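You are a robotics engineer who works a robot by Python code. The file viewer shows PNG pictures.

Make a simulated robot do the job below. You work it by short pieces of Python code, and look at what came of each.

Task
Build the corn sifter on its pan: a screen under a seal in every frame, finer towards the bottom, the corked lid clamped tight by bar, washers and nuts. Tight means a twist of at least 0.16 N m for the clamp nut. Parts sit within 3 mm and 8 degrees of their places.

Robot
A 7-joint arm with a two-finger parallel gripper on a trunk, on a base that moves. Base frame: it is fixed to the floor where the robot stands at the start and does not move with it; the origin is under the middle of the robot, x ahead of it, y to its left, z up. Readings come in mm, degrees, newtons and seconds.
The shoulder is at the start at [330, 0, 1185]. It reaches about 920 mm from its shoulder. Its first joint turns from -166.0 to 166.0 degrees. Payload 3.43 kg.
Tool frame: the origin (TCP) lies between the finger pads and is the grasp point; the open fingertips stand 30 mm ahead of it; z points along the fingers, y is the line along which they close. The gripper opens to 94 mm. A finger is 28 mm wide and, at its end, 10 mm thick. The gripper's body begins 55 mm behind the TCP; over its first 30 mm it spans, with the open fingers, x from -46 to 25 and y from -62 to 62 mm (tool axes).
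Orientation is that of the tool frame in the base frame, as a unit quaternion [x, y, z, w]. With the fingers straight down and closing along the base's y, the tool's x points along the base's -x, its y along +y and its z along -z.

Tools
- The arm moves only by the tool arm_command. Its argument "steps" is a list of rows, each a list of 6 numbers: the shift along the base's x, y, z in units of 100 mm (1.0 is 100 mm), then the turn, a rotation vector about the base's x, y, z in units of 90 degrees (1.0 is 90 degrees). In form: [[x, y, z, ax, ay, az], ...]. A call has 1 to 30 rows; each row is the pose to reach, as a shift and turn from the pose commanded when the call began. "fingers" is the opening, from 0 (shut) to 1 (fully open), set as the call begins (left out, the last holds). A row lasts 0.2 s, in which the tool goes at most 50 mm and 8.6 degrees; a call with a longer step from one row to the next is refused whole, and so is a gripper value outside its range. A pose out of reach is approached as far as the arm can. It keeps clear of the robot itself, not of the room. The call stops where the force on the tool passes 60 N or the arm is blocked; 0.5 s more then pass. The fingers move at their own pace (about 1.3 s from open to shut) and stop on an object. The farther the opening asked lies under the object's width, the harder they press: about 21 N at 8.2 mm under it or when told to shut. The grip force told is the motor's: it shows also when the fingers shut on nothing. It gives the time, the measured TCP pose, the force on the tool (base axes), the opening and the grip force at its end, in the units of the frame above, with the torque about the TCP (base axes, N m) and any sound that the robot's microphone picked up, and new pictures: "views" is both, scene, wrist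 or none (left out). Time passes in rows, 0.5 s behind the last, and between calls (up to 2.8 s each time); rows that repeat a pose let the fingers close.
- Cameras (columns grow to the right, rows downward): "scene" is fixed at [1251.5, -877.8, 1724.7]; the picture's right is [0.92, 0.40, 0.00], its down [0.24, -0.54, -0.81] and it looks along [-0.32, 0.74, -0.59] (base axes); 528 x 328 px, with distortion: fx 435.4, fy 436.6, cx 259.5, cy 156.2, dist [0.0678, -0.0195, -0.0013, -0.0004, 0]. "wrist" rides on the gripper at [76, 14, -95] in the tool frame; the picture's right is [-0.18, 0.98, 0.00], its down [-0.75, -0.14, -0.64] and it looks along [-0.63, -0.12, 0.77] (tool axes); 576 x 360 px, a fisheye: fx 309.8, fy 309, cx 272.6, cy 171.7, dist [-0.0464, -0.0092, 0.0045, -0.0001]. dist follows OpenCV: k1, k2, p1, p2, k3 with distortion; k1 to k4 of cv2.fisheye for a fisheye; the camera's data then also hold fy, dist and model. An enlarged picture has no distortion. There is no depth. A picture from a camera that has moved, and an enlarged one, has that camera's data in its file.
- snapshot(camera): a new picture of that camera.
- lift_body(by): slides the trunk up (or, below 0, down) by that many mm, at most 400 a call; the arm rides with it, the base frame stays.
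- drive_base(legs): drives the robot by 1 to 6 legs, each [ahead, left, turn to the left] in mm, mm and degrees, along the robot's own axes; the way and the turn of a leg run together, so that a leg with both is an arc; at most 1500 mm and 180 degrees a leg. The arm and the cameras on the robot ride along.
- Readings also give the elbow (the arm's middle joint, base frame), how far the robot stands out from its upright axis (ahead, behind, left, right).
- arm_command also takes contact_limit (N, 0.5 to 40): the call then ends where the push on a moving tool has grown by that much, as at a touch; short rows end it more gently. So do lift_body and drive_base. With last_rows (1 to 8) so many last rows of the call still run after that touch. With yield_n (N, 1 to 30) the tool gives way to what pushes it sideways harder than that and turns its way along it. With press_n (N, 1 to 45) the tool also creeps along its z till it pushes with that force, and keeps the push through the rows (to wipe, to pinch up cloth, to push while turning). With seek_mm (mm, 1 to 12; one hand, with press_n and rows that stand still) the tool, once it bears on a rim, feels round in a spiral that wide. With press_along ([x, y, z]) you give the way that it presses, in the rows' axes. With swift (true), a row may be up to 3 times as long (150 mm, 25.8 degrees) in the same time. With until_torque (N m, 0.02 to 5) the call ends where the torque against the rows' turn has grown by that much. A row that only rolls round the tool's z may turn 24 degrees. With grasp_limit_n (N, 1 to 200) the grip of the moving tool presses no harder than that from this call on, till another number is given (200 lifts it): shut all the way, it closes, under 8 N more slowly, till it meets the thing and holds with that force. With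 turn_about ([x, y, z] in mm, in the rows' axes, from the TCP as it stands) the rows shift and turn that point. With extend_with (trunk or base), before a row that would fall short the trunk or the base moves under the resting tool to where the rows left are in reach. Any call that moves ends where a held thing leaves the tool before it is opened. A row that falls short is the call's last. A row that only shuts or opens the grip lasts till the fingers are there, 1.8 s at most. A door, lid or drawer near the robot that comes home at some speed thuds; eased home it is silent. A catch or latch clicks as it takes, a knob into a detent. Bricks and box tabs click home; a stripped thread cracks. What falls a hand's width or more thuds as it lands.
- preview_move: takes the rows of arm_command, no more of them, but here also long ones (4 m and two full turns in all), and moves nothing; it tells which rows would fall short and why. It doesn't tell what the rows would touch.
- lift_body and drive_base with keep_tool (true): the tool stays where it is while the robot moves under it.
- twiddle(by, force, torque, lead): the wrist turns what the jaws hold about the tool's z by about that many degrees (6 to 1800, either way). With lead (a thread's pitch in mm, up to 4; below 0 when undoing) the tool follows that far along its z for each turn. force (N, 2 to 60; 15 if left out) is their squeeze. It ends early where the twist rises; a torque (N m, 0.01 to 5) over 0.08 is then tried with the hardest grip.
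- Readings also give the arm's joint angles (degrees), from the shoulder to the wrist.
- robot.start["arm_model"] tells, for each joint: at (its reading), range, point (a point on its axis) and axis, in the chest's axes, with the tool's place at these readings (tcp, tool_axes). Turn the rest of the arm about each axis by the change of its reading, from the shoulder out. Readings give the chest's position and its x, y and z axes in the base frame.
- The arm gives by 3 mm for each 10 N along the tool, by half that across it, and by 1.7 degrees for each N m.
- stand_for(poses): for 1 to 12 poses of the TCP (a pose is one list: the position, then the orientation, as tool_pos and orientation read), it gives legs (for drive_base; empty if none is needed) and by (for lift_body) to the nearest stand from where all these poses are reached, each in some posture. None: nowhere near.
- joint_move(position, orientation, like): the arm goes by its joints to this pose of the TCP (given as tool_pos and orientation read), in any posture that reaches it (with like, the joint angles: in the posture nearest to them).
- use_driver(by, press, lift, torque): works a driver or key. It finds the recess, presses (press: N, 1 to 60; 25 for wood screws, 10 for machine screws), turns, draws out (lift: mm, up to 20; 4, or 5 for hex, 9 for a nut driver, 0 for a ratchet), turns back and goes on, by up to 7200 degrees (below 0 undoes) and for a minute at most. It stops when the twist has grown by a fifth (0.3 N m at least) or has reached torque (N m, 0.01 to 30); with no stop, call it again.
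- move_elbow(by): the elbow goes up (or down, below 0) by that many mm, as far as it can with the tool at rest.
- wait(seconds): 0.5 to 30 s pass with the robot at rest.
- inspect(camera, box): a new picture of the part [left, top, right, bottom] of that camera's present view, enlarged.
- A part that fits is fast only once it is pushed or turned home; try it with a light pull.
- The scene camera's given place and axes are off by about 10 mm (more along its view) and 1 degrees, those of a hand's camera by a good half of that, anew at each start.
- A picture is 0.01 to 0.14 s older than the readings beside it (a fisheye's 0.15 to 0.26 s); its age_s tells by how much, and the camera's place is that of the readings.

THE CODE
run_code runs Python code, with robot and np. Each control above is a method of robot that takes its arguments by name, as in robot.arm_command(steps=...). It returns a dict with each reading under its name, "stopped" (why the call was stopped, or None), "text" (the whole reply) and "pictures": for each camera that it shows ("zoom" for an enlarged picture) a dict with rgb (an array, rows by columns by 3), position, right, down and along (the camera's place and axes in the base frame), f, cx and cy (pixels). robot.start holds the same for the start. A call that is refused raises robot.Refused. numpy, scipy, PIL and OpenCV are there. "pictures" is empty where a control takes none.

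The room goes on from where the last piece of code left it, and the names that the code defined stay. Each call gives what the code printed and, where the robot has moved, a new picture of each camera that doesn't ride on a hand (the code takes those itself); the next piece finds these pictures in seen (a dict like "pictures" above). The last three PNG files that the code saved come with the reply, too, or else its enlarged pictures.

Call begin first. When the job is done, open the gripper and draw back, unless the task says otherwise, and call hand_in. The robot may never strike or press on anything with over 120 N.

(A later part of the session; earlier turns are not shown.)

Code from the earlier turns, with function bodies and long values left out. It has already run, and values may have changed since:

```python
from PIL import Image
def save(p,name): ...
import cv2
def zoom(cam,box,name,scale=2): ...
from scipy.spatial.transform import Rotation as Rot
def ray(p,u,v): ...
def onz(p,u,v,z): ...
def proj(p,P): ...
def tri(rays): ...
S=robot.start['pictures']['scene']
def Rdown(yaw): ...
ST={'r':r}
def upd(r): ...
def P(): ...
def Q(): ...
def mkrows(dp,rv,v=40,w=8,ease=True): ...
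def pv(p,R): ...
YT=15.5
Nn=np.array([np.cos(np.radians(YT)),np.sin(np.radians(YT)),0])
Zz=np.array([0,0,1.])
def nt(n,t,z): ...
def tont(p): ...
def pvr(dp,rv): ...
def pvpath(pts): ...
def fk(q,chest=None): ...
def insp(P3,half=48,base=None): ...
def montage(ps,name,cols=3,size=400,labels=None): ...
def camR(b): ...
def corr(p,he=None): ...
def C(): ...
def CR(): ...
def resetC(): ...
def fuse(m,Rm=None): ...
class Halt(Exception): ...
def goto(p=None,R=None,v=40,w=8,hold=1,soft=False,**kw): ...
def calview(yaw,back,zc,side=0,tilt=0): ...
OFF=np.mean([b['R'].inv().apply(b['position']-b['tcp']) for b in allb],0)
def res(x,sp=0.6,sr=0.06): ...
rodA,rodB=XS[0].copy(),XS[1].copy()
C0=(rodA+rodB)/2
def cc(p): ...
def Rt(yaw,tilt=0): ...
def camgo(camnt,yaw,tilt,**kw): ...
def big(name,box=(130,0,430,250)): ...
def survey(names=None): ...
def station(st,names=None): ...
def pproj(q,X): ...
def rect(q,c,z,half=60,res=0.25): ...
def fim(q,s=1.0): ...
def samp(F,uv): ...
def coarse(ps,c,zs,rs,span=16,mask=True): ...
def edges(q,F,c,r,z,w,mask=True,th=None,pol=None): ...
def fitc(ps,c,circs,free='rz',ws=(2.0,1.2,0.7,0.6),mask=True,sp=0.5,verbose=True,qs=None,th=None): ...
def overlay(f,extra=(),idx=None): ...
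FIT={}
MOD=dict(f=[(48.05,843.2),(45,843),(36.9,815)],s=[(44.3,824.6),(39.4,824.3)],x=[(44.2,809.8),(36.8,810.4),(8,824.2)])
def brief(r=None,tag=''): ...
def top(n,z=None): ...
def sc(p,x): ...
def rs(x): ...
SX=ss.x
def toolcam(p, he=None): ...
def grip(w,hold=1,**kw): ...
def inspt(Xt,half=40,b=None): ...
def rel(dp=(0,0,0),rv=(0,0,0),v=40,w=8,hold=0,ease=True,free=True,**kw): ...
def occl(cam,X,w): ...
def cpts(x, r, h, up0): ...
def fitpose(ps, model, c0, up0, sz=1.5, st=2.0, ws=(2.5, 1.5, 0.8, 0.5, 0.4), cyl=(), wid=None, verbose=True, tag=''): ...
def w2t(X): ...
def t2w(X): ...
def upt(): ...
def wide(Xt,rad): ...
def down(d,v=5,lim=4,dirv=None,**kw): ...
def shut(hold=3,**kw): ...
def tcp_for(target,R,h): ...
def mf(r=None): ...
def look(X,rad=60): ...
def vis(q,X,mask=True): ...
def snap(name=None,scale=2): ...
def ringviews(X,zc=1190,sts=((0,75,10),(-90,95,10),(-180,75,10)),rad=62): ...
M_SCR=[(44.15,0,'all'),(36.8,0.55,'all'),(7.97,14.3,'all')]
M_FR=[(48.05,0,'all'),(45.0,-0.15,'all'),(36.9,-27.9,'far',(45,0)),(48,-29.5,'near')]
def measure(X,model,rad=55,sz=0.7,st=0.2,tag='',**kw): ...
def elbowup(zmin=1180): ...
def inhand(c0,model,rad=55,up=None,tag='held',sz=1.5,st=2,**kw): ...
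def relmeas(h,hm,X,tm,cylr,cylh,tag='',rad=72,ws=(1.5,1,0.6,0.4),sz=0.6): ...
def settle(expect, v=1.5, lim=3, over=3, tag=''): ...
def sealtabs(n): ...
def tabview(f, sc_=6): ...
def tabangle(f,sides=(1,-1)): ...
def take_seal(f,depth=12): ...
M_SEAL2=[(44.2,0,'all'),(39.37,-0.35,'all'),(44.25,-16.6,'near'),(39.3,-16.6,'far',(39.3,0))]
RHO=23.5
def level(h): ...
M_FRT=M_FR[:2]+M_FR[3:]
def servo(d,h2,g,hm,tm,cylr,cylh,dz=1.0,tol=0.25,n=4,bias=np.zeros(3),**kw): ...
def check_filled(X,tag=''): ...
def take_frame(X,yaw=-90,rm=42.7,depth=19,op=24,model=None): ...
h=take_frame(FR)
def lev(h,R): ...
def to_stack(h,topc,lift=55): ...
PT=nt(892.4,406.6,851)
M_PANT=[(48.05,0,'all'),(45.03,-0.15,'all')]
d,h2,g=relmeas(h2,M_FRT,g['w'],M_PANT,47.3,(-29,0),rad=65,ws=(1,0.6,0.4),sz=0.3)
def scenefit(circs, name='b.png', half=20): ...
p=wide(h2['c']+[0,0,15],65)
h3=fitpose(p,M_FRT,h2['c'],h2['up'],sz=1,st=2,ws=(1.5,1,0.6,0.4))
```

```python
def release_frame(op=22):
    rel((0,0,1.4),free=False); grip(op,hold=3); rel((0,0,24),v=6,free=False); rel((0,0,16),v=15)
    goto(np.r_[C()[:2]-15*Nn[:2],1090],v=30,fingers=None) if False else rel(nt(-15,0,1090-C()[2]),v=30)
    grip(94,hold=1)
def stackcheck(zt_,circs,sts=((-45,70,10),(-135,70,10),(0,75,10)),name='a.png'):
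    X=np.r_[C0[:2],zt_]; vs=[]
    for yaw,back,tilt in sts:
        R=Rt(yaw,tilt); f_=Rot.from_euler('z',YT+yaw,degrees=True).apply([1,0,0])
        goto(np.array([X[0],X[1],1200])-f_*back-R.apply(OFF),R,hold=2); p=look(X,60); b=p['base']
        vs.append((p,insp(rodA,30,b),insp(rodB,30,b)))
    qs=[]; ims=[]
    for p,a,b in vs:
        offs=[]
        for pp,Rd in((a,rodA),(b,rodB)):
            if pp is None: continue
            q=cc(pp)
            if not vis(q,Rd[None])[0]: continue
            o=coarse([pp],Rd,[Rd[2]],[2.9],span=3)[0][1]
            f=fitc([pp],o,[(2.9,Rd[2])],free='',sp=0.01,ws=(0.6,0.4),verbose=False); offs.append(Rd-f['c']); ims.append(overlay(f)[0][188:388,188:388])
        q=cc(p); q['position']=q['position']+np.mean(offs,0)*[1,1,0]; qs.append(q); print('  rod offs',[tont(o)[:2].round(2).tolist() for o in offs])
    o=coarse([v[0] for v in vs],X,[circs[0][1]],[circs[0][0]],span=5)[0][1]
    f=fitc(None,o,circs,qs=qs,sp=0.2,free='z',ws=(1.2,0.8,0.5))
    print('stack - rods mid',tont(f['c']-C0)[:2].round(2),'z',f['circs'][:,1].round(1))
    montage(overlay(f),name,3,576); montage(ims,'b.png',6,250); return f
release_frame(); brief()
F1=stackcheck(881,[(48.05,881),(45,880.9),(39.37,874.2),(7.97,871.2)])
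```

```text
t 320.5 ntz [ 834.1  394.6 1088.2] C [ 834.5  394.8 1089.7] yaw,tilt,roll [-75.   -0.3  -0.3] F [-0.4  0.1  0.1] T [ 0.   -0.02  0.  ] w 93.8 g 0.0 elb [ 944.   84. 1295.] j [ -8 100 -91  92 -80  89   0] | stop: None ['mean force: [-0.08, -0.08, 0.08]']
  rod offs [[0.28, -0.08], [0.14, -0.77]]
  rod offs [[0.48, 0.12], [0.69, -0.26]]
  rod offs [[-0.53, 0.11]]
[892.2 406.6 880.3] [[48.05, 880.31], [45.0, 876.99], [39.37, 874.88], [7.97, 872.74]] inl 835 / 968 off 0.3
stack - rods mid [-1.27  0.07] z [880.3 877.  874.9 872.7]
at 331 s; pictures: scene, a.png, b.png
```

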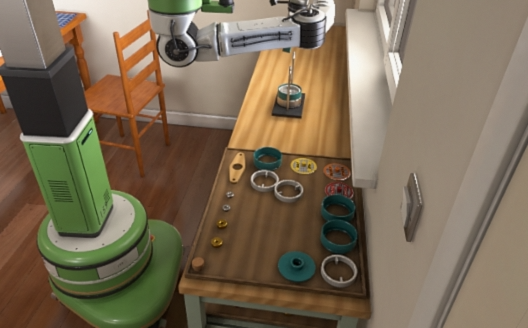

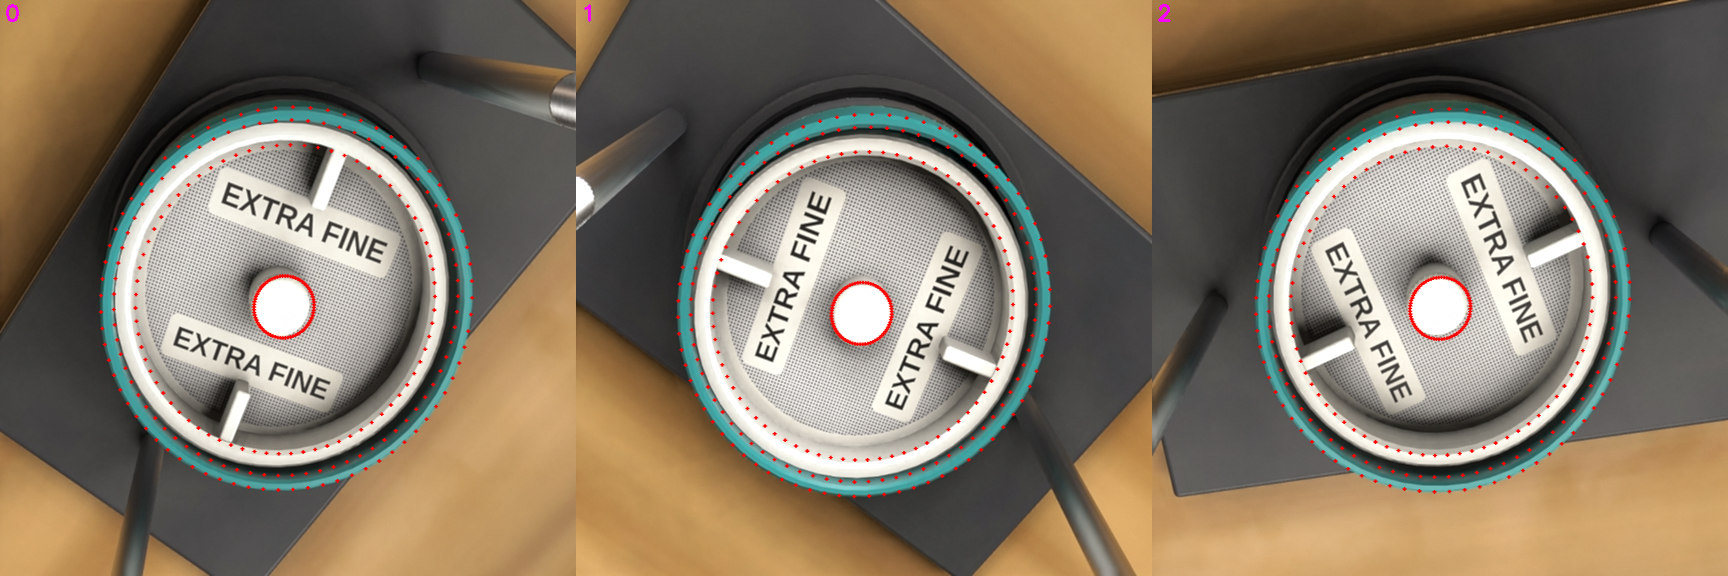

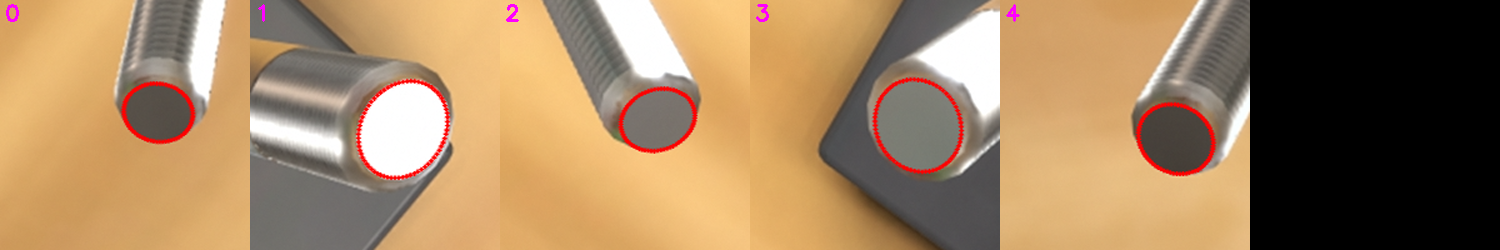

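```python
f=fitc(None,F1['c'],[(48.05,880.5)],qs=F1['qs'],sp=0.2,free='z',ws=(1.5,0.8,0.5)); print(tont(f['c']-C0)); ST1=f['c'].copy()
def take_screen(X,R,xoff=0,gap=2.6,pre=42):
    grip(36,hold=2)
    tipw=lambda c: np.array(c)+[0,0,gap]      # where the fingertip's middle should be
    tc=lambda c: tipw(c)-R.apply([xoff,0,30])
    ax=R.apply([0,0,1.])
    goto(tc(X)-ax*pre,R,hold=2)
    f=measure(X,M_SCR,tag='screen'); c=f['w']
    goto(tc(c)-ax*20,R); r=down(20,v=4,lim=3,dirv=ax); assert not r['stopped'], brief()
    c0=w2t(c); shut(); brief()
    rel((0,0,8),v=4); rel(-ax*55,v=15,hold=2)
    return inhand(c0,M_SCR[:2],ws=(2,1,0.6,0.4))
def put_screen(h,fr,R=None):
    R=lev(h,CR() if R is None else R)
    goto(tcp_for(fr+[0,0,36],R,h['c']),R,v=30,hold=2)
    d,h2,g=relmeas(h,M_SCR[:2],fr,M_FR,44.3,(-2,1),ws=(2.5,1.5,1,0.6,0.4))
    rel([d[0],d[1],d[2]+13],v=10,free=False)
    d,h2,g=relmeas(h2,M_SCR[:2],g['w'],M_FR,44.3,(-2,1))
    d,h2,g=servo(d,h2,g,M_SCR[:2],M_FR,44.3,(-2,1))
    montage(h2['ims']+g['ims'],'a.png',2,576)
    went=settle(-d[2]+24.0)
    if abs(went-(-d[2]+24.0))>2: raise Halt('screen not seated')
    r=rel((0,0,-1.0),hold=5,free=False); print(mf().round(2))
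    rel((0,0,0.7),free=False); grip(30,hold=3); rel((0,0,55),v=15); grip(70,hold=3)
    a=measure(g['w'],M_FR,tag='frame')
    b_=fitpose(a['p'],[(36.8,0.55,'all',(45,24)),(7.97,14.3,'all')],a['c']-24.1*a['up'],upt(),st=2,ws=(1.2,0.6,0.4),tag='screen'); off=CR().apply(b_['c']-a['c']); print('screen rel',tont(off).round(2))
    montage(a['ims']+b_['ims'],'b.png',2,576); return a['w'],off
goto(nt(900,200,1085),Rt(-60)); goto(nt(960,0,950),Rt(-90)); brief()
h=take_screen(top('fine'),Rt(-90))
FR,off=put_screen(h,top('f1')); brief()
```

```text
[892.6 406.6 879.7] [[48.05, 879.72]] inl 253 / 268 off 0.3
[  -0.93908011    0.06959872 -129.29616857]
 t 335.0 ntz [961.1   0.4 948.7] C [960.3   0.1 949.6] yaw,tilt,roll [-90.   -0.1   0.2] F [-0.1 -0.5  0.2] T [ 0.02 -0.05  0.02] w 93.8 g 0.1 elb [ 847. -306. 1213.] j [  56   89 -102  116  -96   80  -25] | stop: None 
screen c [-0.43  0.9  75.45] moved [-0.19  0.81  1.14] tilt [0.12 0.17] inl 456 / 459
 t 342.0 ntz [977.1  -1.  843. ] C [976.4  -1.9 842.5] yaw,tilt,roll [-90.   -0.1  -0.1] F [0.2 0.5 1. ] T [-0.03  0.01  0.  ] w 14.7 g 21.1 elb [ 849. -290. 1154.] j [  55   79 -111  107 -108   74  -29] | stop: None ['mean force: [-0.14, -0.13, 0.46]']
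held c [ 0.47  0.02 32.27] moved [ 0.42  0.06 -0.42] tilt [0.03 0.01] inl 227 / 235
held c [ 0.56  0.09 32.24] moved [ 0.09  0.07 -0.03] tilt [ 0.07 -0.11] inl 227 / 236
target c [-1.21  2.28 68.52] moved [-1.91  2.01  0.24] tilt [0.02 0.09] inl 160 / 169
 target-held [  2.24  -1.79 -36.28] held axis [ 0.07 -0.1 ]
held c [ 0.68  0.1  32.16] moved [ 0.12  0.01 -0.08] tilt [0.12 0.05] inl 232 / 236
target c [ 1.13  0.1  45.52] moved [0.56 0.03 0.28] tilt [0.04 0.09] inl 150 / 176
 target-held [  0.02   0.44 -13.36] held axis [ 0.19 -0.06]
held c [ 0.7   0.11 32.15] moved [ 0.02  0.01 -0.01] tilt [ 0. -0.] inl 231 / 236
target c [ 0.11  0.08 44.47] moved [-0.58 -0.01 -0.05] tilt [0.03 0.1 ] inl 144 / 164
 target-held [ -0.02  -0.6  -12.33] held axis [ 0.19 -0.06]
held c [ 0.7   0.11 32.17] moved [-0.   -0.    0.03] tilt [ 0.04 -0.01] inl 234 / 236
target c [ 0.17 -0.23 43.54] moved [-0.54 -0.33  0.06] tilt [0.04 0.09] inl 146 / 163
 target-held [ -0.33  -0.54 -11.36] held axis [ 0.23 -0.06]
held c [ 0.67  0.11 32.16] moved [-0.02  0.   -0.02] tilt [-0. -0.] inl 233 / 236
target c [ 0.34  0.43 42.63] moved [-0.36  0.33  0.1 ] tilt [0.03 0.1 ] inl 146 / 168
 target-held [  0.33  -0.34 -10.48] held axis [ 0.22 -0.07]
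held c [ 0.65  0.13 32.17] moved [-0.02  0.02  0.02] tilt [-0.  0.] inl 232 / 236
target c [ 0.73 -0.49 41.47] moved [ 0.04 -0.59 -0.16] tilt [0.04 0.1 ] inl 157 / 174
 target-held [-0.62  0.07 -9.3 ] held axis [ 0.22 -0.06]
 went 33.8 of 33.3 stopped F [-1.1  0.2  2.2] T [ 0.01 -0.03  0.02]
[ 0.07 -0.38  0.96]
frame c [ 0.99 -0.99 62.3 ] moved [ 0.24 -0.64 -0.03] tilt [-0.02 -0.01] inl 436 / 479
screen c [ 0.35 -0.3  86.33] moved [-0.66  0.72 -0.07] tilt [0.52 0.28] inl 356 / 360
screen rel [  0.73  -0.66 -24.03]
 t 366.6 ntz [853.9  -4.9 904.9] C [854.2  -4.8 905.2] yaw,tilt,roll [-90.   -0.1  -0.1] F [ 0.4  0.6 -0.4] T [0.   0.   0.05] w 69.8 g 0.1 elb [ 819. -326. 1185.] j [  62   84 -111  133 -109   79  -11] | stop: None ['mean force: [-0.18, 0.12, -0.13]']
at 367 s; pictures: scene, a.png, b.png
```

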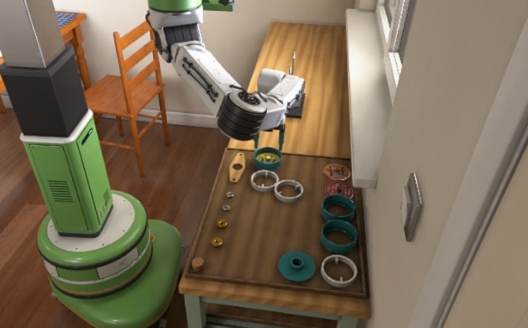

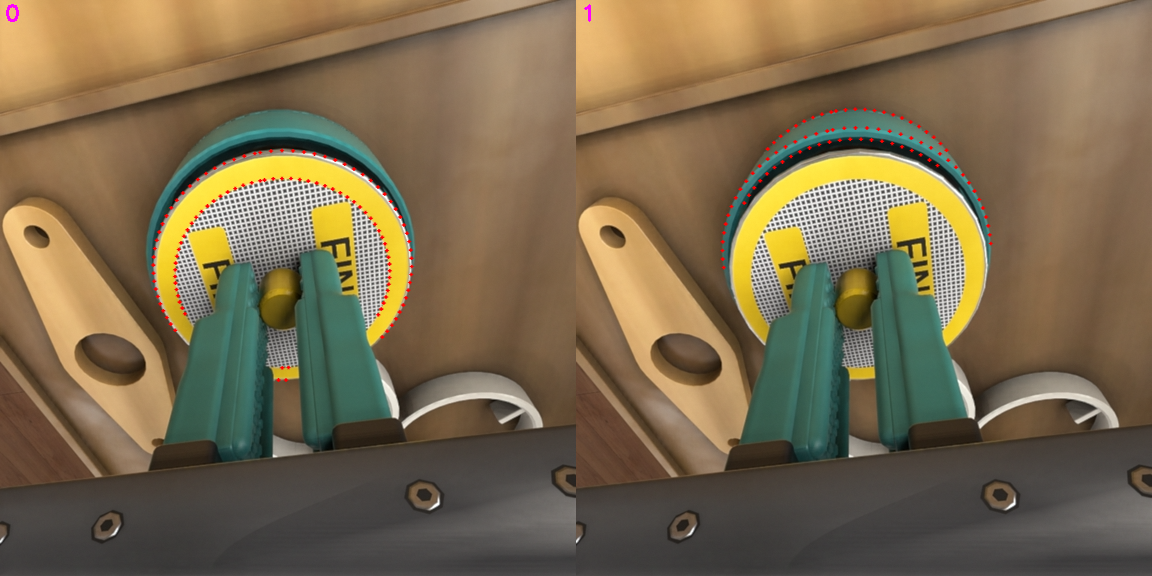

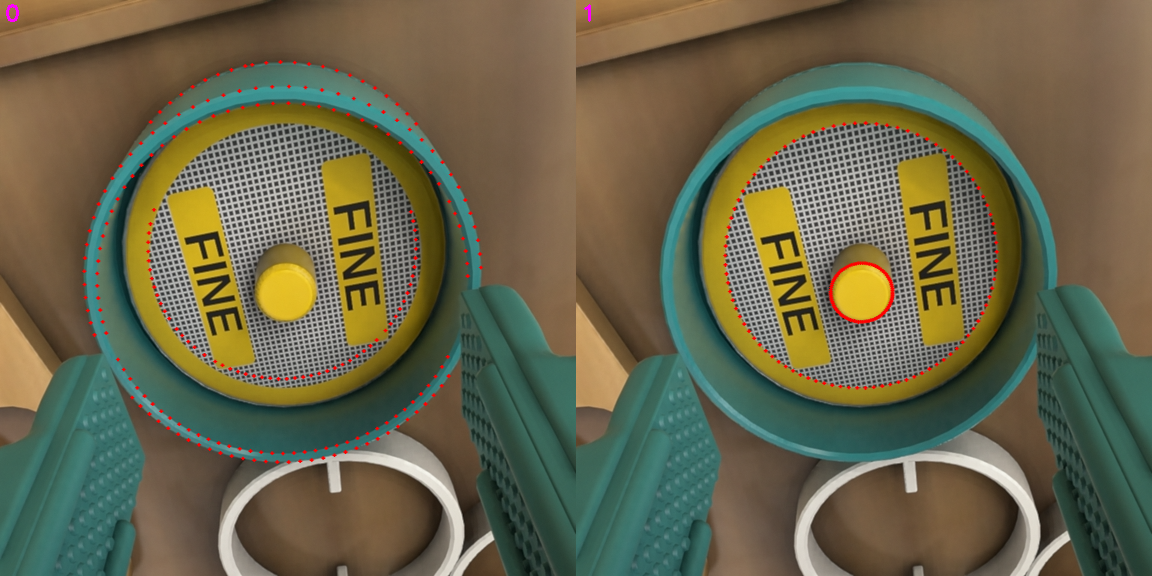

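```python
def servo(d,h2,g,hm,tm,cylr,cylh,dz=0.5,tol=0.4,n=4,bias=np.zeros(3),**kw):
    for i in range(n):
        e=d+bias
        if np.hypot(*e[:2])<tol: break
        k=0.9 if np.hypot(*e[:2])>1 else 0.65
        rel([k*e[0],k*e[1],-dz],v=10,free=False)
        d,h2,g=relmeas(h2,hm,g['w'],tm,cylr,cylh,ws=(1,0.6,0.4),**kw)
    return d,h2,g
def take_seal(X,yaw,depth=12):
    Rg=Rt(yaw); grip(10,hold=3)
    goto(tcp_for(X,Rg,[-19.5,0,0])+[0,0,58],Rg,hold=2)
    f=measure(X,M_SEAL2,tag='seal'); o,im=tabangle(f,(1,)); print('tab off',o)
    if abs(o[0])>0.5:
        ang=np.degrees(np.arctan2(o[0],32)); Rg=Rot.from_euler('z',-ang,degrees=True)*Rg
        goto(tcp_for(f['w'],Rg,[-19.5,0,0])+[0,0,58],Rg,hold=2)
        f=measure(f['w'],M_SEAL2,tag='seal'); o,im=tabangle(f,(1,)); print('tab off',o); assert abs(o[0])<1
    d=CR().apply(f['c']-[-19.5,0,30-depth]); rel([d[0],d[1],d[2]+17],v=15,hold=1,free=False)
    f=measure(f['w'],M_SEAL2,tag='seal',ws=(2,1,0.6,0.4)); d=CR().apply(f['c']-[-19.5,0,30-depth]); rel([d[0],d[1],-1],free=False)
    r=down(-d[2]-1,v=3,lim=3); assert not r['stopped'], brief()
    grip(6.8,hold=3)
    a=inhand([-19.5,0,30-depth],M_SEAL2,st=0.2,sz=0.5,ws=(2,1,0.6,0.4))
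    for i in range(3):
        e=a['c']-[-RHO,0,0]
        if abs(e[0])<0.45: break
        rel(CR().apply([e[0],e[1]*0.7,0])*[1,1,0],hold=2,free=False); a=inhand([-RHO,0,a['c'][2]],M_SEAL2,st=0.2,sz=0.3,ws=(2,1,0.6,0.4))
    shut(); brief()
    rel((0,0,20),v=5); rel((0,0,50),v=15,hold=2)
    h=inhand(a['c'],M_SEAL2,st=2,ws=(1.5,1,0.6,0.4)); montage([im]+a['ims']+h['ims'],'c.png',3,480); return h
def put_seal(h,fr,R=None):
    R=lev(h,CR() if R is None else R)
    goto(tcp_for(fr+[0,0,17+25],R,h['c']),R,v=30,hold=2)
    d,h2,g=relmeas(h,M_SEAL2,fr,M_FRT,44.3,(-17,0),ws=(2.5,1.5,1,0.6,0.4))
    rel([d[0],d[1],d[2]+17+7],v=10,free=False)
    d,h2,g=relmeas(h2,M_SEAL2,g['w'],M_FRT,44.3,(-17,0))
    d,h2,g=servo(d,h2,g,M_SEAL2,M_FRT,44.3,(-17,0))
    montage(h2['ims']+g['ims'],'a.png',2,576)
    went=settle(-d[2]+6.3)
    if abs(went-(-d[2]+6.3))>2: raise Halt('seal not seated')
    r=rel((0,0,-1.5),hold=5,free=False); print(mf().round(2))
    rel((0,0,1.2),free=False); grip(7,hold=3)
    rel((0,0,24),v=4,free=False); rel((0,0,30),v=15); grip(80,hold=3)
    goto(np.r_[g['w'][:2],905]); a,ims=check_filled(g['w']); montage(ims[1:],'b.png',2,576); return a['w']
h=take_seal(top('s1'),-89.3)
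FR=put_seal(h,FR); brief()
```

```text
seal c [-18.71  -1.43  57.98] moved [ 0.71 -1.62 -0.03] tilt [-0.02  0.01] inl 86 / 307
tab off [np.float64(-8.75)]
seal c [-18.57  -2.06  57.98] moved [ 0.76 -2.15 -0.16] tilt [0.   0.01] inl 83 / 308
tab off [np.float64(2.25)]
Traceback (most recent call last):
  File "code61", line 44, in <module>
    h=take_seal(top('s1'),-89.3)
  File "code61", line 17, in take_seal
    f=measure(f['w'],M_SEAL2,tag='seal'); o,im=tabangle(f,(1,)); print('tab off',o); assert abs(o[0])<1
                                                                                            ^^^^^^^^^^^
AssertionError
at 372 s; pictures: scene, 683_zoom.png, 687_zoom.png
```

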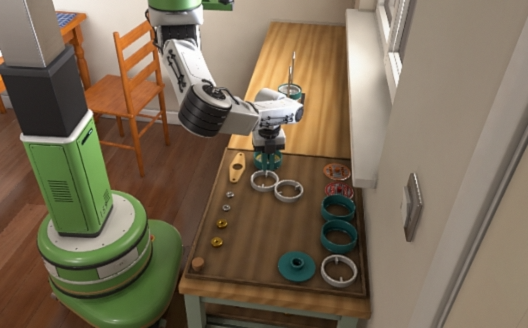

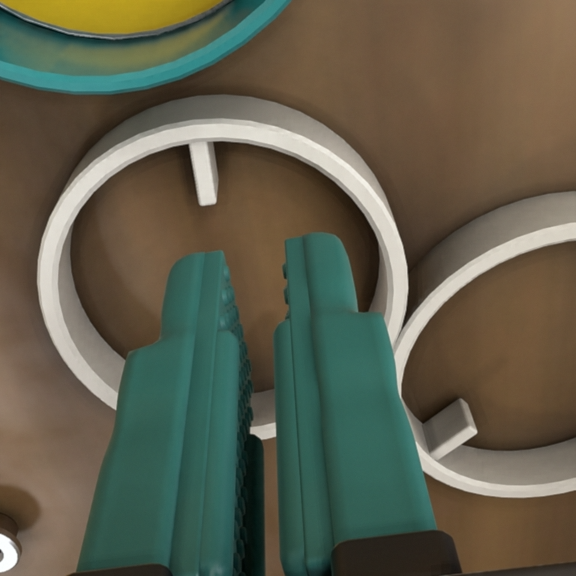

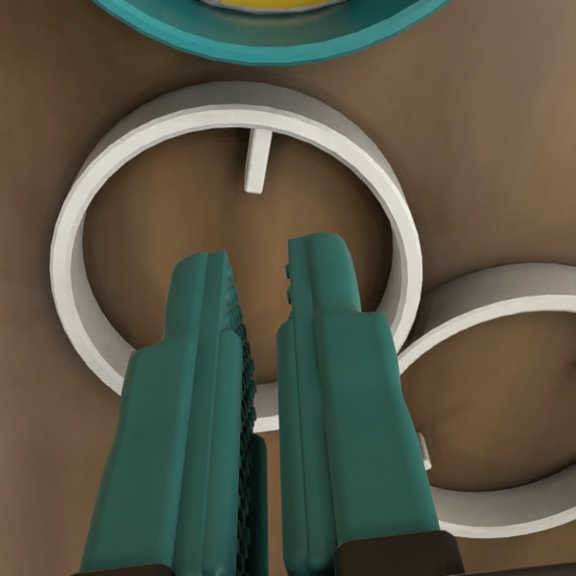

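```python
print(ST['r']['chest position'],ST['r']['trunk travel left (down, up)'])
rel((0,0,60),fingers=1.0,v=20)
VS=[]
for pos,yaw in [((900,-150,970),-90),((900,-130,970),-150),((905,-130,970),-30)]:
    goto(nt(*pos),Rt(yaw,10),hold=2); b=snap()
    VS.append((insp(nt(860,-108,824),95,b),insp(nt(945,-145,824),95,b)))
snap('c.png')
for n,k,c in(('s1',0,nt(860,-108,0)),('s2',1,nt(945,-145,0))):
    ps=[v[k] for v in VS]; o=coarse(ps,c,[824.6],[44.3],span=20)[0][1]; FIT[n]=fitc(ps,o,MOD['s'])
montage(overlay(FIT['s1'])+overlay(FIT['s2']),'a.png',3,480)
montage([sealtabs(n)[0] for n in('s1','s2')],'b.png',2,576)
```

```text
[579.4, 125.6, 1236.8] [-429.0, 181.0]
!! pose off by [2.7 0.3 2.7]
[ 856.3 -108.1  824.1] [[44.22, 824.05], [39.31, 824.0]] inl 518 / 532 off 0.5
[ 936.6 -144.7  823.8] [[44.25, 823.76], [39.31, 823.82]] inl 524 / 538 off 0.4
at 381 s; pictures: scene, c.png, a.png, b.png
```

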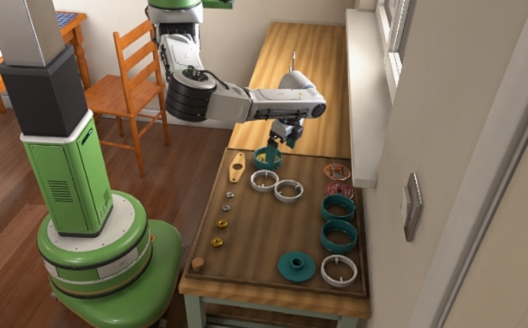

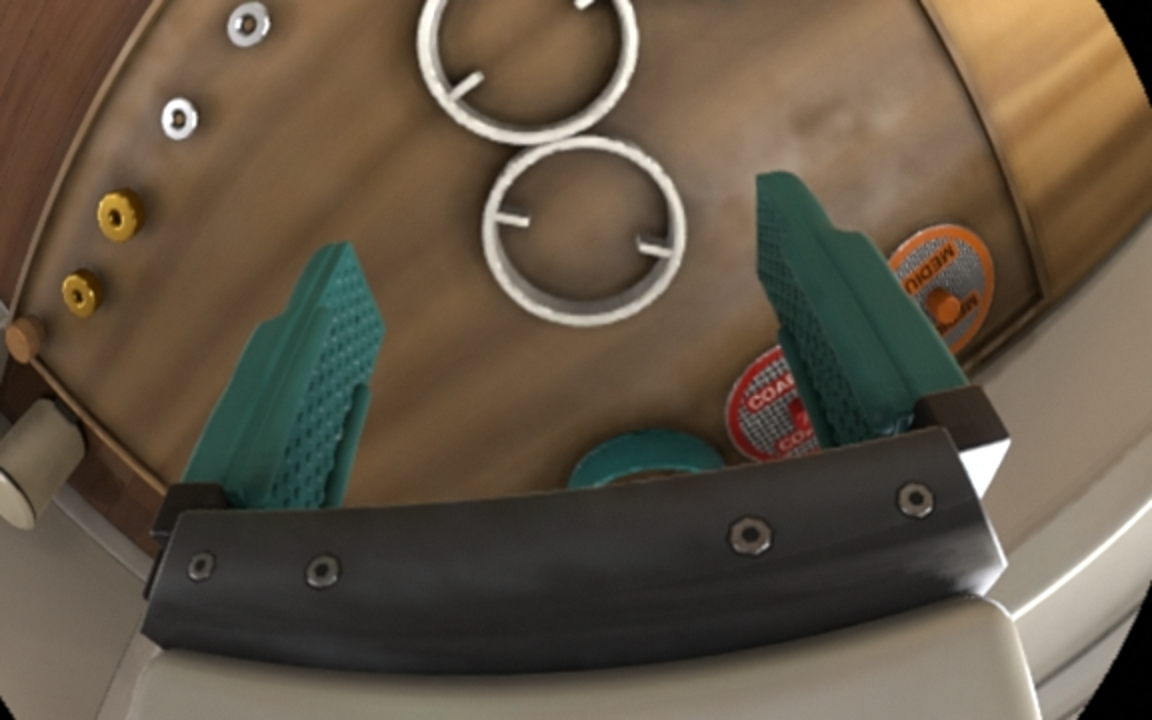

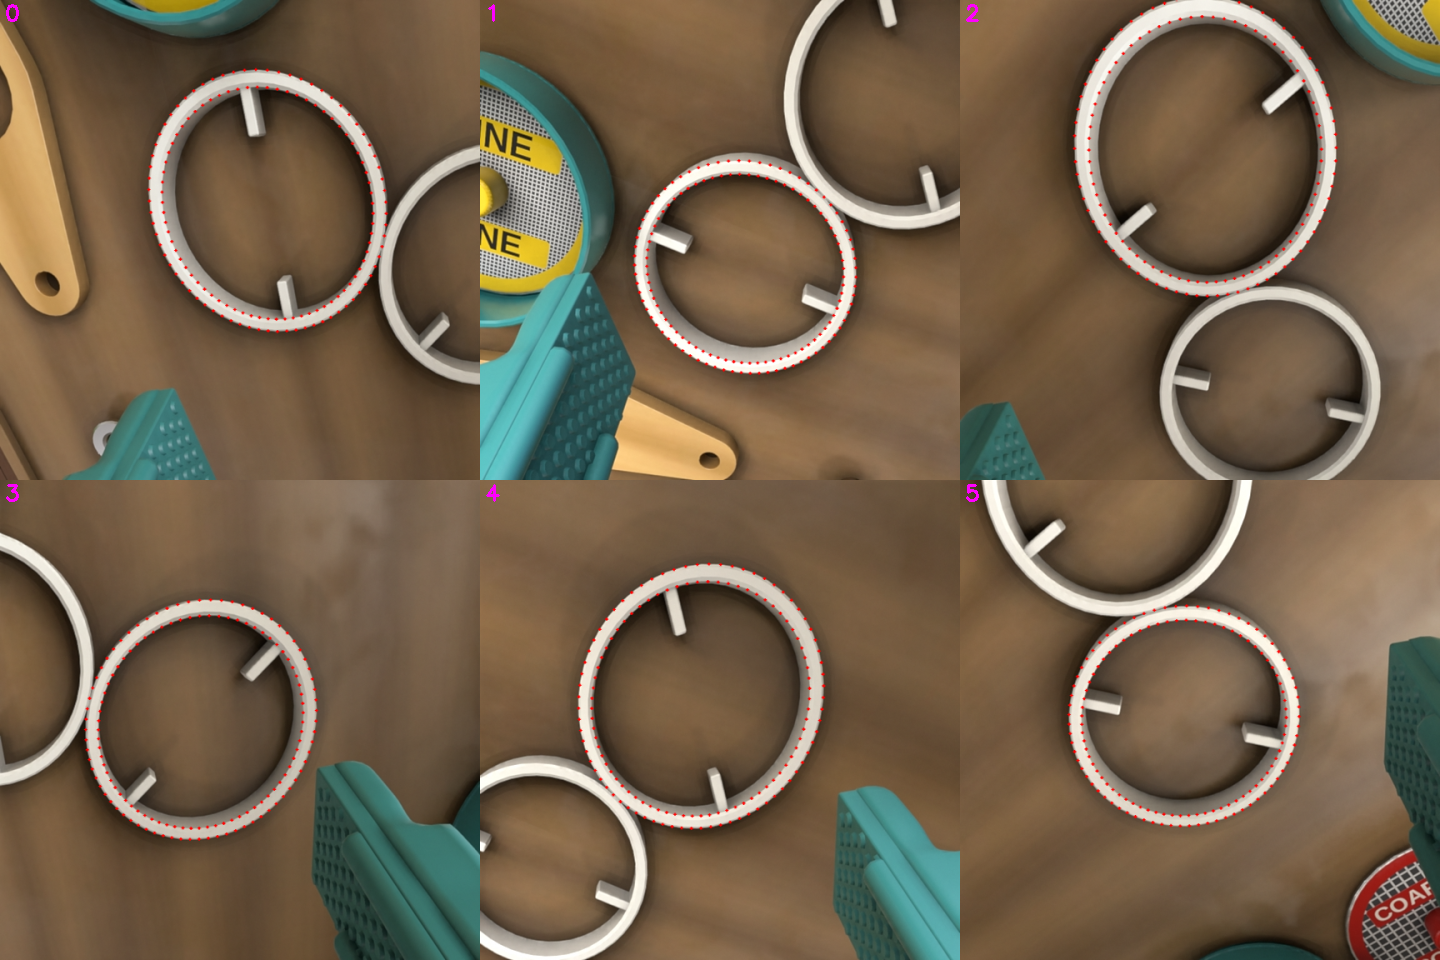

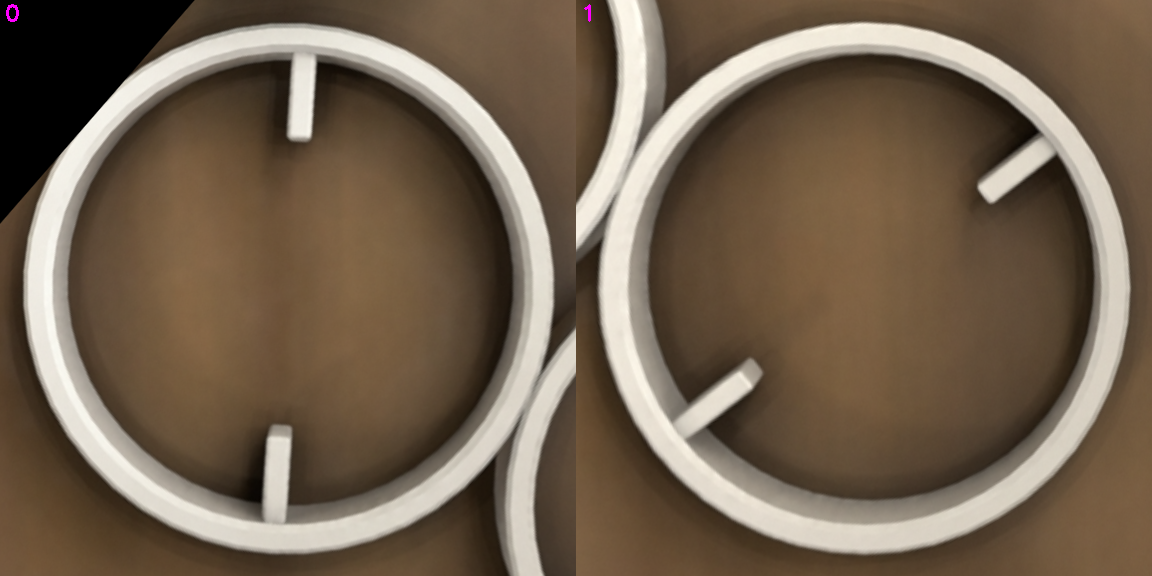

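```python
def measure(X,model,rad=55,sz=0.7,st=0.2,tag='',minq=0.55,**kw):
    rel(hold=1); p=wide(w2t(X),rad); f=fitpose(p,model,w2t(X),upt(),sz=sz,st=st,tag=tag,**kw); f['w']=t2w(f['c']); f['p']=p
    if f['inl']<minq: montage(f['ims'],'a.png',1,576); raise Halt('poor fit '+tag)
    return f
s=top('s1'); goto(tcp_for(s,Rt(-93.9),[-19.5,0,0])+[0,0,110],Rt(-93.9))
h=take_seal(s,-93.9)
FR=put_seal(h,FR); brief()
```

```text
seal c [-19.16   0.99  57.09] moved [ 0.29  0.9  -0.75] tilt [0.01 0.17] inl 281 / 310
tab off [np.float64(0.08333333333333333)]
seal c [-19.04  -0.45  34.95] moved [ 0.46 -0.46 -0.05] tilt [0.01 0.17] inl 277 / 302
held c [-19.46   0.31  18.02] moved [0.04 0.31 0.02] tilt [0.05 0.13] inl 267 / 316
held c [-23.74  -0.11  18.46] moved [-0.24 -0.11  0.45] tilt [0.03 0.13] inl 242 / 288
 t 394.6 ntz [857.7 -83.8 844.2] C [858.6 -83.9 842.9] yaw,tilt,roll [-93.9   0.    0.2] F [-0.6 -0.3 -0.2] T [ 0.02 -0.05  0.01] w 3.1 g 20.8 elb [ 744. -368. 1177.] j [  75   83 -121  126 -116   70  -24] | stop: None ['mean force: [-0.02, 0.13, 0.15]']
held c [-23.74   0.15  18.4 ] moved [ 0.    0.27 -0.06] tilt [0.25 0.55] inl 264 / 309
held c [-23.68   0.15  18.44] moved [ 0.06 -0.    0.04] tilt [0.03 0.14] inl 256 / 309
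target c [-24.07   0.83  60.46] moved [ 0.11  0.73 -0.07] tilt [0.03 0.13] inl 208 / 209
 target-held [  0.81  -0.04 -42.02] held axis [0.05 0.14]
held c [-23.65   0.17  18.42] moved [ 0.03  0.02 -0.02] tilt [0.11 0.08] inl 272 / 309
target c [-23.58   0.45  42.18] moved [ 0.33  0.37 -0.26] tilt [0.04 0.13] inl 183 / 199
 target-held [  0.36   0.28 -23.75] held axis [0.16 0.21]
held c [-23.66   0.18  18.48] moved [-0.01  0.    0.05] tilt [-0.03 -0.06] inl 274 / 308
target c [-24.36   0.38  41.55] moved [-0.59  0.16 -0.13] tilt [0.04 0.14] inl 174 / 192
 target-held [  0.24  -0.5  -23.07] held axis [0.13 0.15]
held c [-23.66   0.17  18.46] moved [ 0.   -0.01 -0.01] tilt [ 0.04 -0.04] inl 284 / 308
target c [-22.97  -0.1   40.95] moved [ 1.08 -0.31 -0.09] tilt [0.04 0.14] inl 189 / 202
 target-held [ -0.14   0.92 -22.48] held axis [0.16 0.11]
held c [-23.61   0.19  18.44] moved [ 0.04  0.03 -0.03] tilt [0.   0.14] inl 271 / 309
target c [-23.75  -0.17  40.74] moved [-0.2  -0.2   0.29] tilt [0.04 0.18] inl 172 / 195
 target-held [ -0.29   0.1  -22.31] held axis [0.18 0.25]
 went 28.9 of 28.6 stopped F [ 0.  -0.2  1.1] T [ 0.03  0.02 -0.02]
[ 0.14 -0.13  3.88]
frame c [-2.06  1.38 60.86] moved [-1.38  1.24 -0.65] tilt [-0.01  0.09] inl 363 / 385
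seal c [-1.54  1.07 67.45] moved [ 0.59 -0.29  0.28] tilt [-0.2   0.34] inl 270 / 300
screen c [-3.47  1.8  86.08] moved [-1.12  0.48  1.12] tilt [1.11 0.12] inl 285 / 310
 frame [855.2  -4.7 843.9] seal rel [-0.25  0.6  -6.58] screen rel [  0.41  -1.18 -25.23]
 t 418.9 ntz [852.7  -3.1 904. ] C [853.7  -3.2 904.7] yaw,tilt,roll [-94.1   0.6  -0.1] F [-0.1  0.1 -0.1] T [-0.04 -0.03  0.  ] w 79.8 g 0.1 elb [ 820. -324. 1185.] j [  62   84 -112  133 -110   78   -7] | stop: None ['mean force: [-0.05, 0.15, -0.01]']
at 419 s; pictures: scene, c.png, a.png, b.png
```

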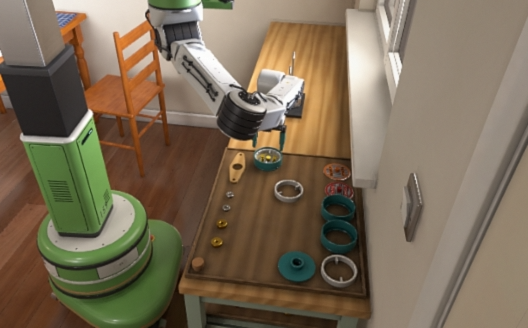

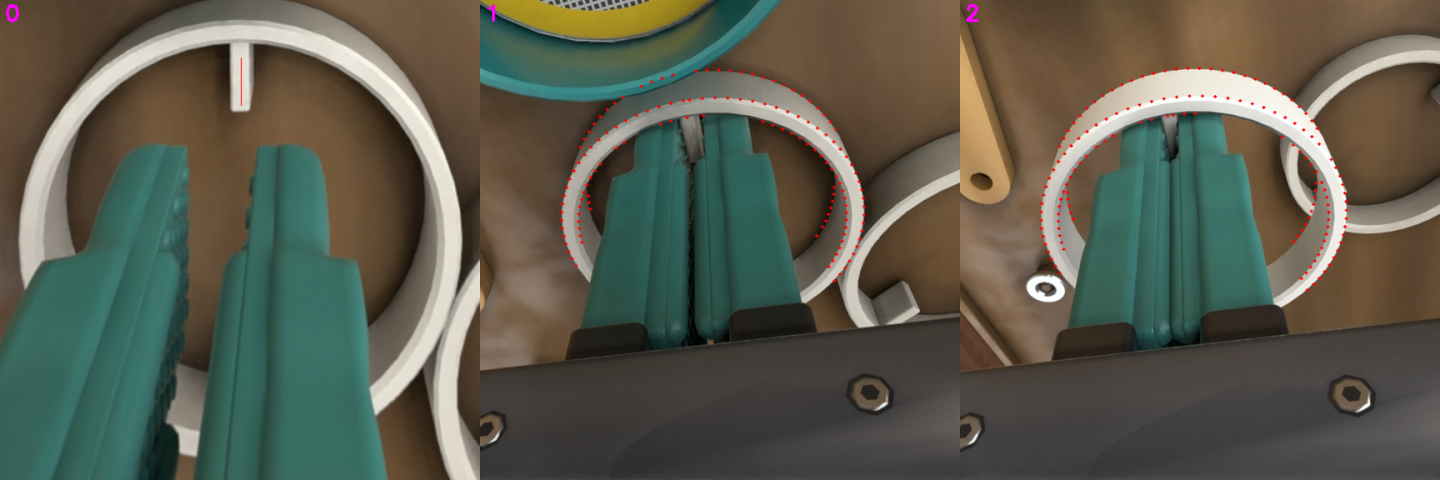

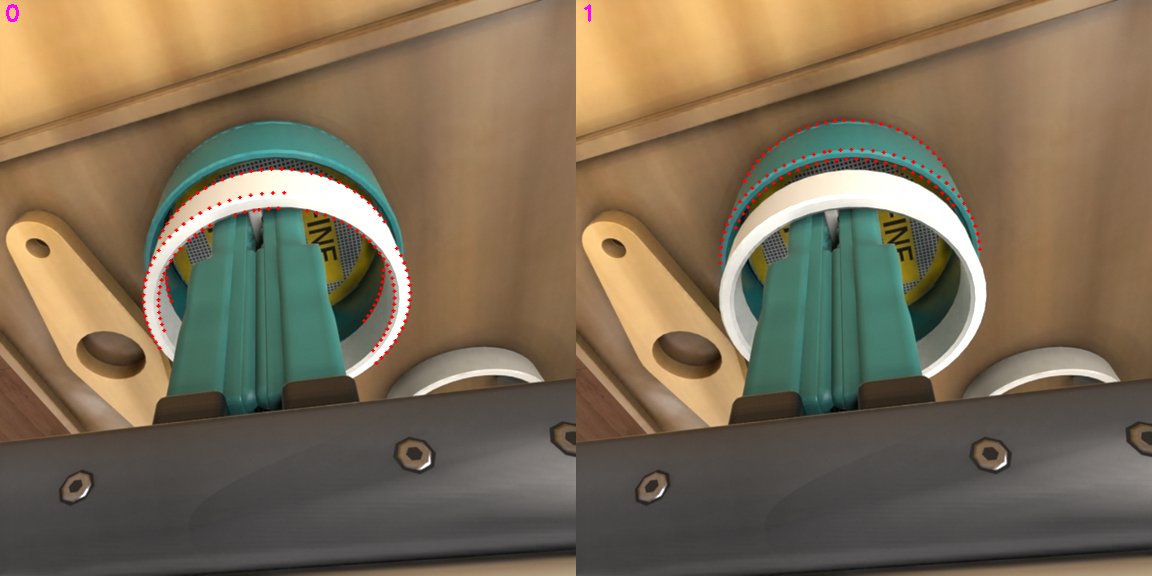

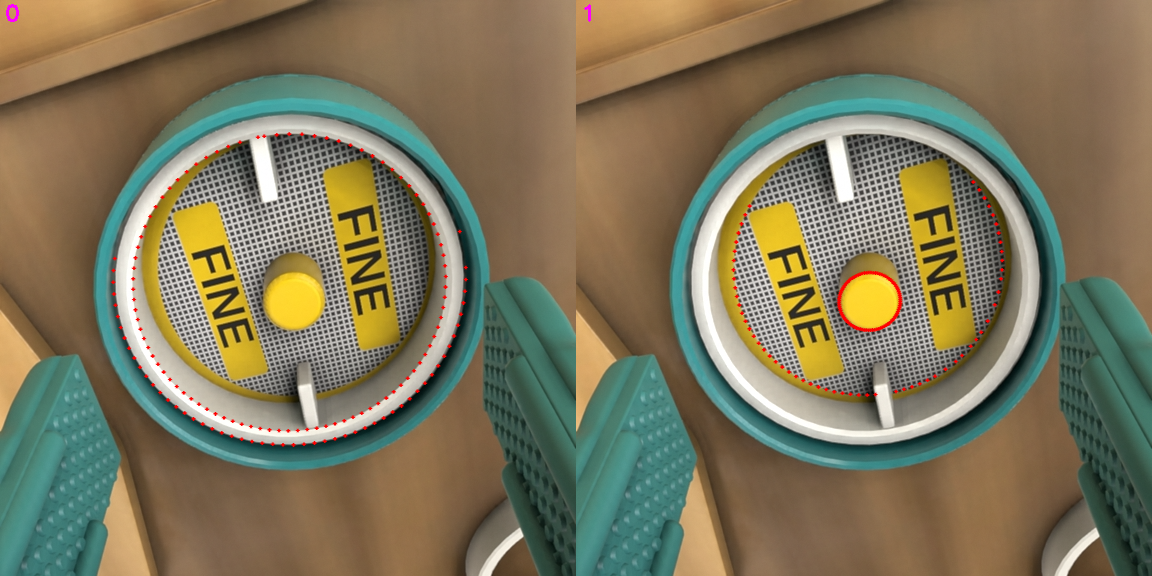

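```python
print(pv(tcp_for(FR,Rt(-94),[0,43.5,11])+[0,0,62],Rt(-94)))
h=take_frame(FR,yaw=-94,rm=43.5)
def to_stack(h,topc,lift=55):
    Rs=lev(h,Rt(-75)); ps=tcp_for(np.array(topc)+[0,0,lift],Rs,h['c']); z=max(ps[2],945); c=tont(C())
    goto(nt(max(c[0],860),c[1],945),v=25)
    goto(nt(850,150,z),Rs,v=30)
    goto(ps-Nn*115,Rs,v=30); elbowup(min(ps[2]+270,1250)); brief()
    r=rel(ps-C(),v=5,ease=False,contact_limit=5); assert not r['stopped'], brief()
M_FRS=[(48.05,0,'all'),(45.0,-0.15,'all'),(48,-29.5,'near')]
def over_stack(h,topc):
    to_stack(h,topc,lift=36+24)
    d,h2,g=relmeas(h,M_FRT,topc,M_FRS,48,(-30,0),rad=75,ws=(2,1.2,0.6,0.4))
    ims=h2['ims']+g['ims']
    rel([d[0],d[1],d[2]+42],v=8,free=False)
    d,h2,g=relmeas(h2,M_FRT,g['w'],M_FRS,47.3,(-29,0),rad=65,ws=(1.2,0.6,0.4),sz=0.3)
    montage(ims+h2['ims']+g['ims'],'a.png',2,576)
    print(scenefit([(t2w(h2['c']),48,(-27,-20)),(g['w'],48,(-14,-5))]).tolist())
    return d,h2,g
ST1[2]=880.5
d,h2,g=over_stack(h,ST1)
```

```text
every row is in reach
frame c [ 0.69 42.86 44.53] moved [ 1.07 -0.6   0.53] tilt [-0.04  0.12] inl 334 / 352
 t 430.6 ntz [811.8  -2.  852.8] C [811.3  -0.6 854.3] yaw,tilt,roll [-93.9   0.1  -0.1] F [1.3 0.1 0.6] T [-0.01 -0.08  0.01] w 8.4 g 21.0 elb [ 811. -324. 1148.] j [  62   79 -121  136 -120   78   -2] | stop: None ['mean force: [-0.27, -0.13, 0.03]']
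held c [ 0.56 43.79 11.42] moved [0.56 0.29 0.42] tilt [0.48 0.21] inl 301 / 309
 t 433.9 ntz [810.7  -0.9 913.7] C [811.2  -1.  914.1] yaw,tilt,roll [-93.9   0.3   0.1] F [ 0.4 -0.3 -1.8] T [ 0.01  0.08 -0.06] w 8.4 g 20.8 elb [ 816. -324. 1181.] j [  62   83 -112  141 -112   81    0] | stop: None ['mean force: [-0.17, -0.03, -1.44]']
 t 444.2 ntz [735.8 394.8 951.3] C [735.4 394.8 951.4] yaw,tilt,roll [-75.1   0.1  -0.5] F [ 0.6 -0.6 -1.9] T [-0.    0.06  0.04] w 8.4 g 21.5 elb [ 927.  133. 1216.] j [ -16   89 -100  100  -93   80   16] | stop: None 
held c [ 0.54 43.78 11.34] moved [-0.01 -0.01 -0.08] tilt [-0.04  0.23] inl 271 / 308
target c [ 1.92 42.91 71.19] moved [ 1.23 -0.57 -0.21] tilt [0.01 0.02] inl 135 / 153
 target-held [ -0.76   1.39 -59.85] held axis [-0.11  0.27]
held c [ 0.58 43.74 11.3 ] moved [ 0.04 -0.04 -0.05] tilt [ 0.09 -0.09] inl 287 / 309
target c [ 0.29 43.56 53.32] moved [-0.14  0.13 -0.02] tilt [ 0.05 -0.04] inl 80 / 100
 target-held [  0.21  -0.13 -42.02] held axis [0.   0.21]
[[[0.75, 0.03], [0.6, 0.03]], [[0.65, 0.03], [1.3, 0.04]]]
at 459 s; pictures: scene, a.png, b.png
```

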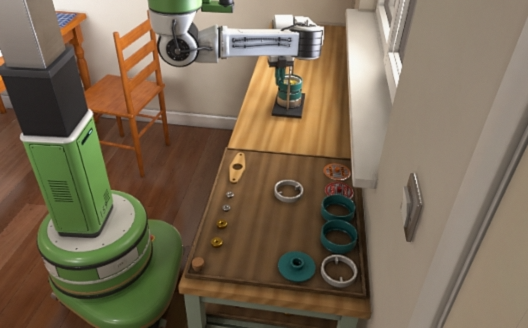

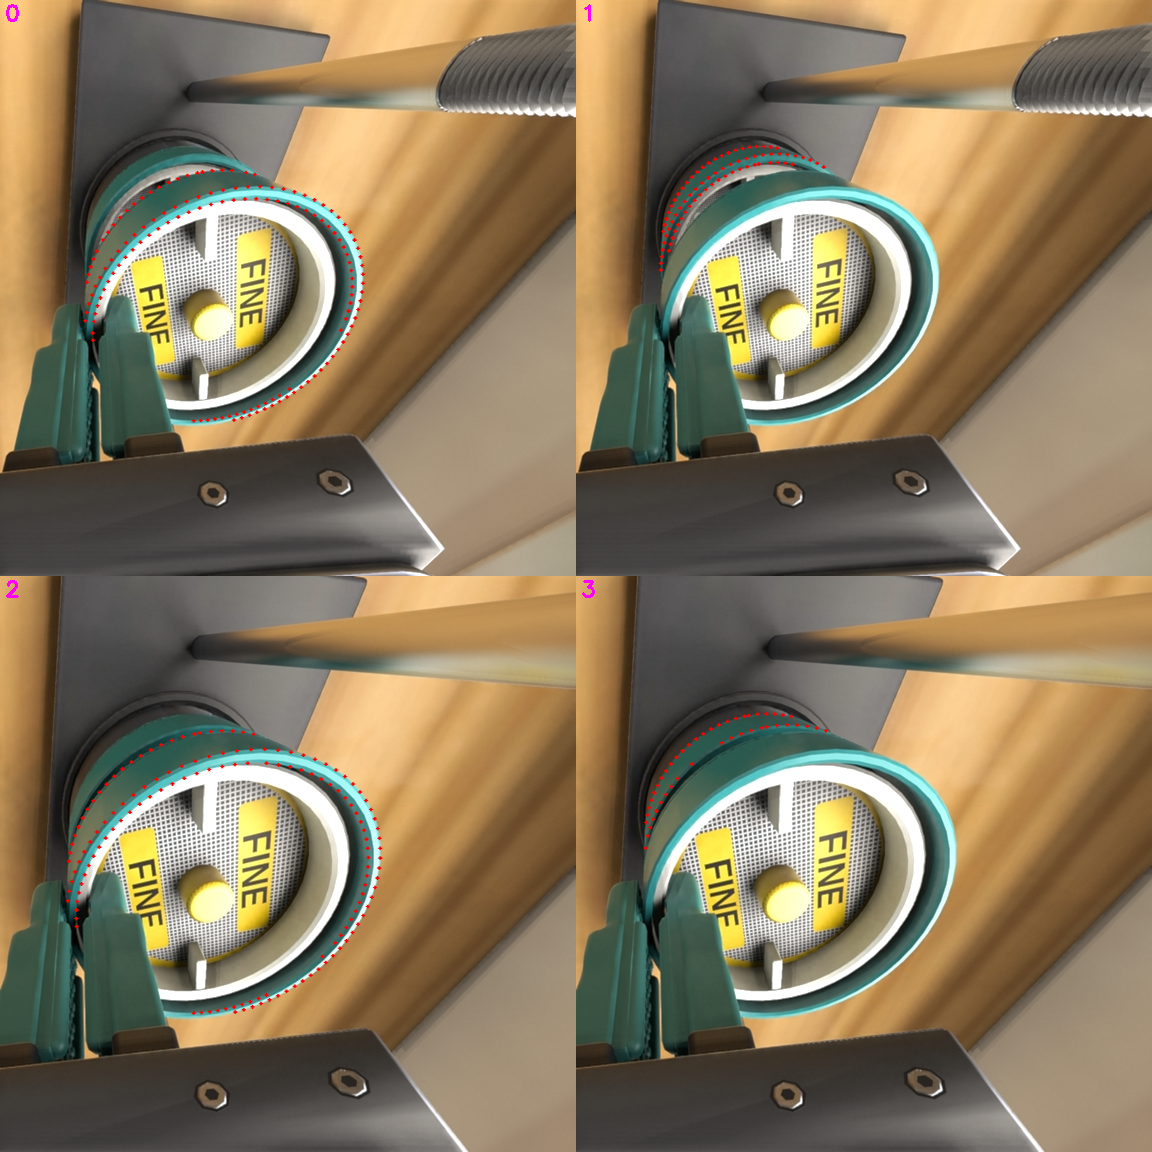

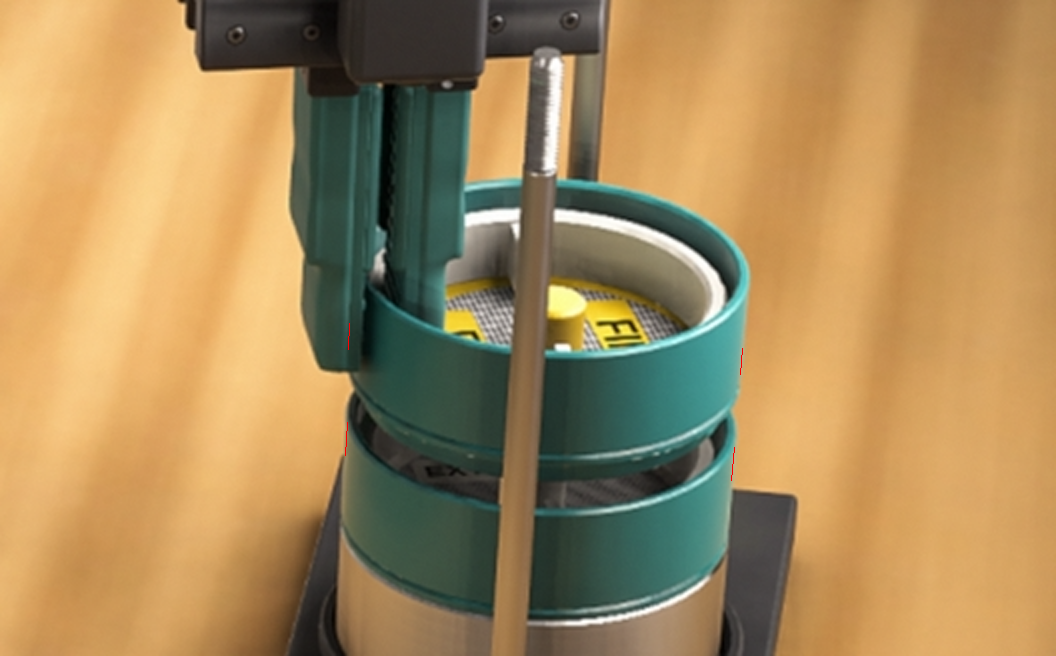

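```python
def seat_frame(d,h2,g,bias=(0,0)):
    rel(np.r_[d[:2],-0.5]+nt(bias[0],bias[1],0),free=False)
    ex=-d[2]-30-0.5; went=settle(ex,v=0.8,lim=3,over=2.5)
    if abs(went-ex)>2: raise Halt('frame not seated')
    for i in range(3):
        r=rel((0,0,-0.8),hold=5,free=False); print(mf().round(2),tont(np.array(r['ft_torque'])).round(2))
        if mf()[2]>2.5: break
    print(scenefit([(g['w']+[0,0,30],48,(-14,-5)),(g['w'],48,(-14,-5))],'c.png').tolist())
seat_frame(d,h2,g,(0.35,0))
release_frame()
F2=stackcheck(910.5,[(48.05,910.5)])
```

```text
went 10.8 of 11.5 stopped F [-0.5 -0.1  1.5] T [0.02 0.08 0.02]
[-0.26 -0.67  1.2 ] [ 0.02  0.08 -0.02]
[-0.48 -0.95  3.55] [ 0.02  0.11 -0.02]
[[[0.8, 0.04], [0.35, 0.03]], [[0.95, 0.03], [1.2, 0.04]]]
  rod offs [[-0.28, 0.27], [-0.64, -0.19]]
  rod offs [[0.21, 0.93], [0.45, 0.05]]
  rod offs [[-0.92, -0.32]]
[892.6 407.1 909.5] [[48.05, 909.5]] inl 263 / 269 off 0.2
stack - rods mid [-0.91  0.52] z [909.5]
at 489 s; pictures: scene, c.png, a.png, b.png
```

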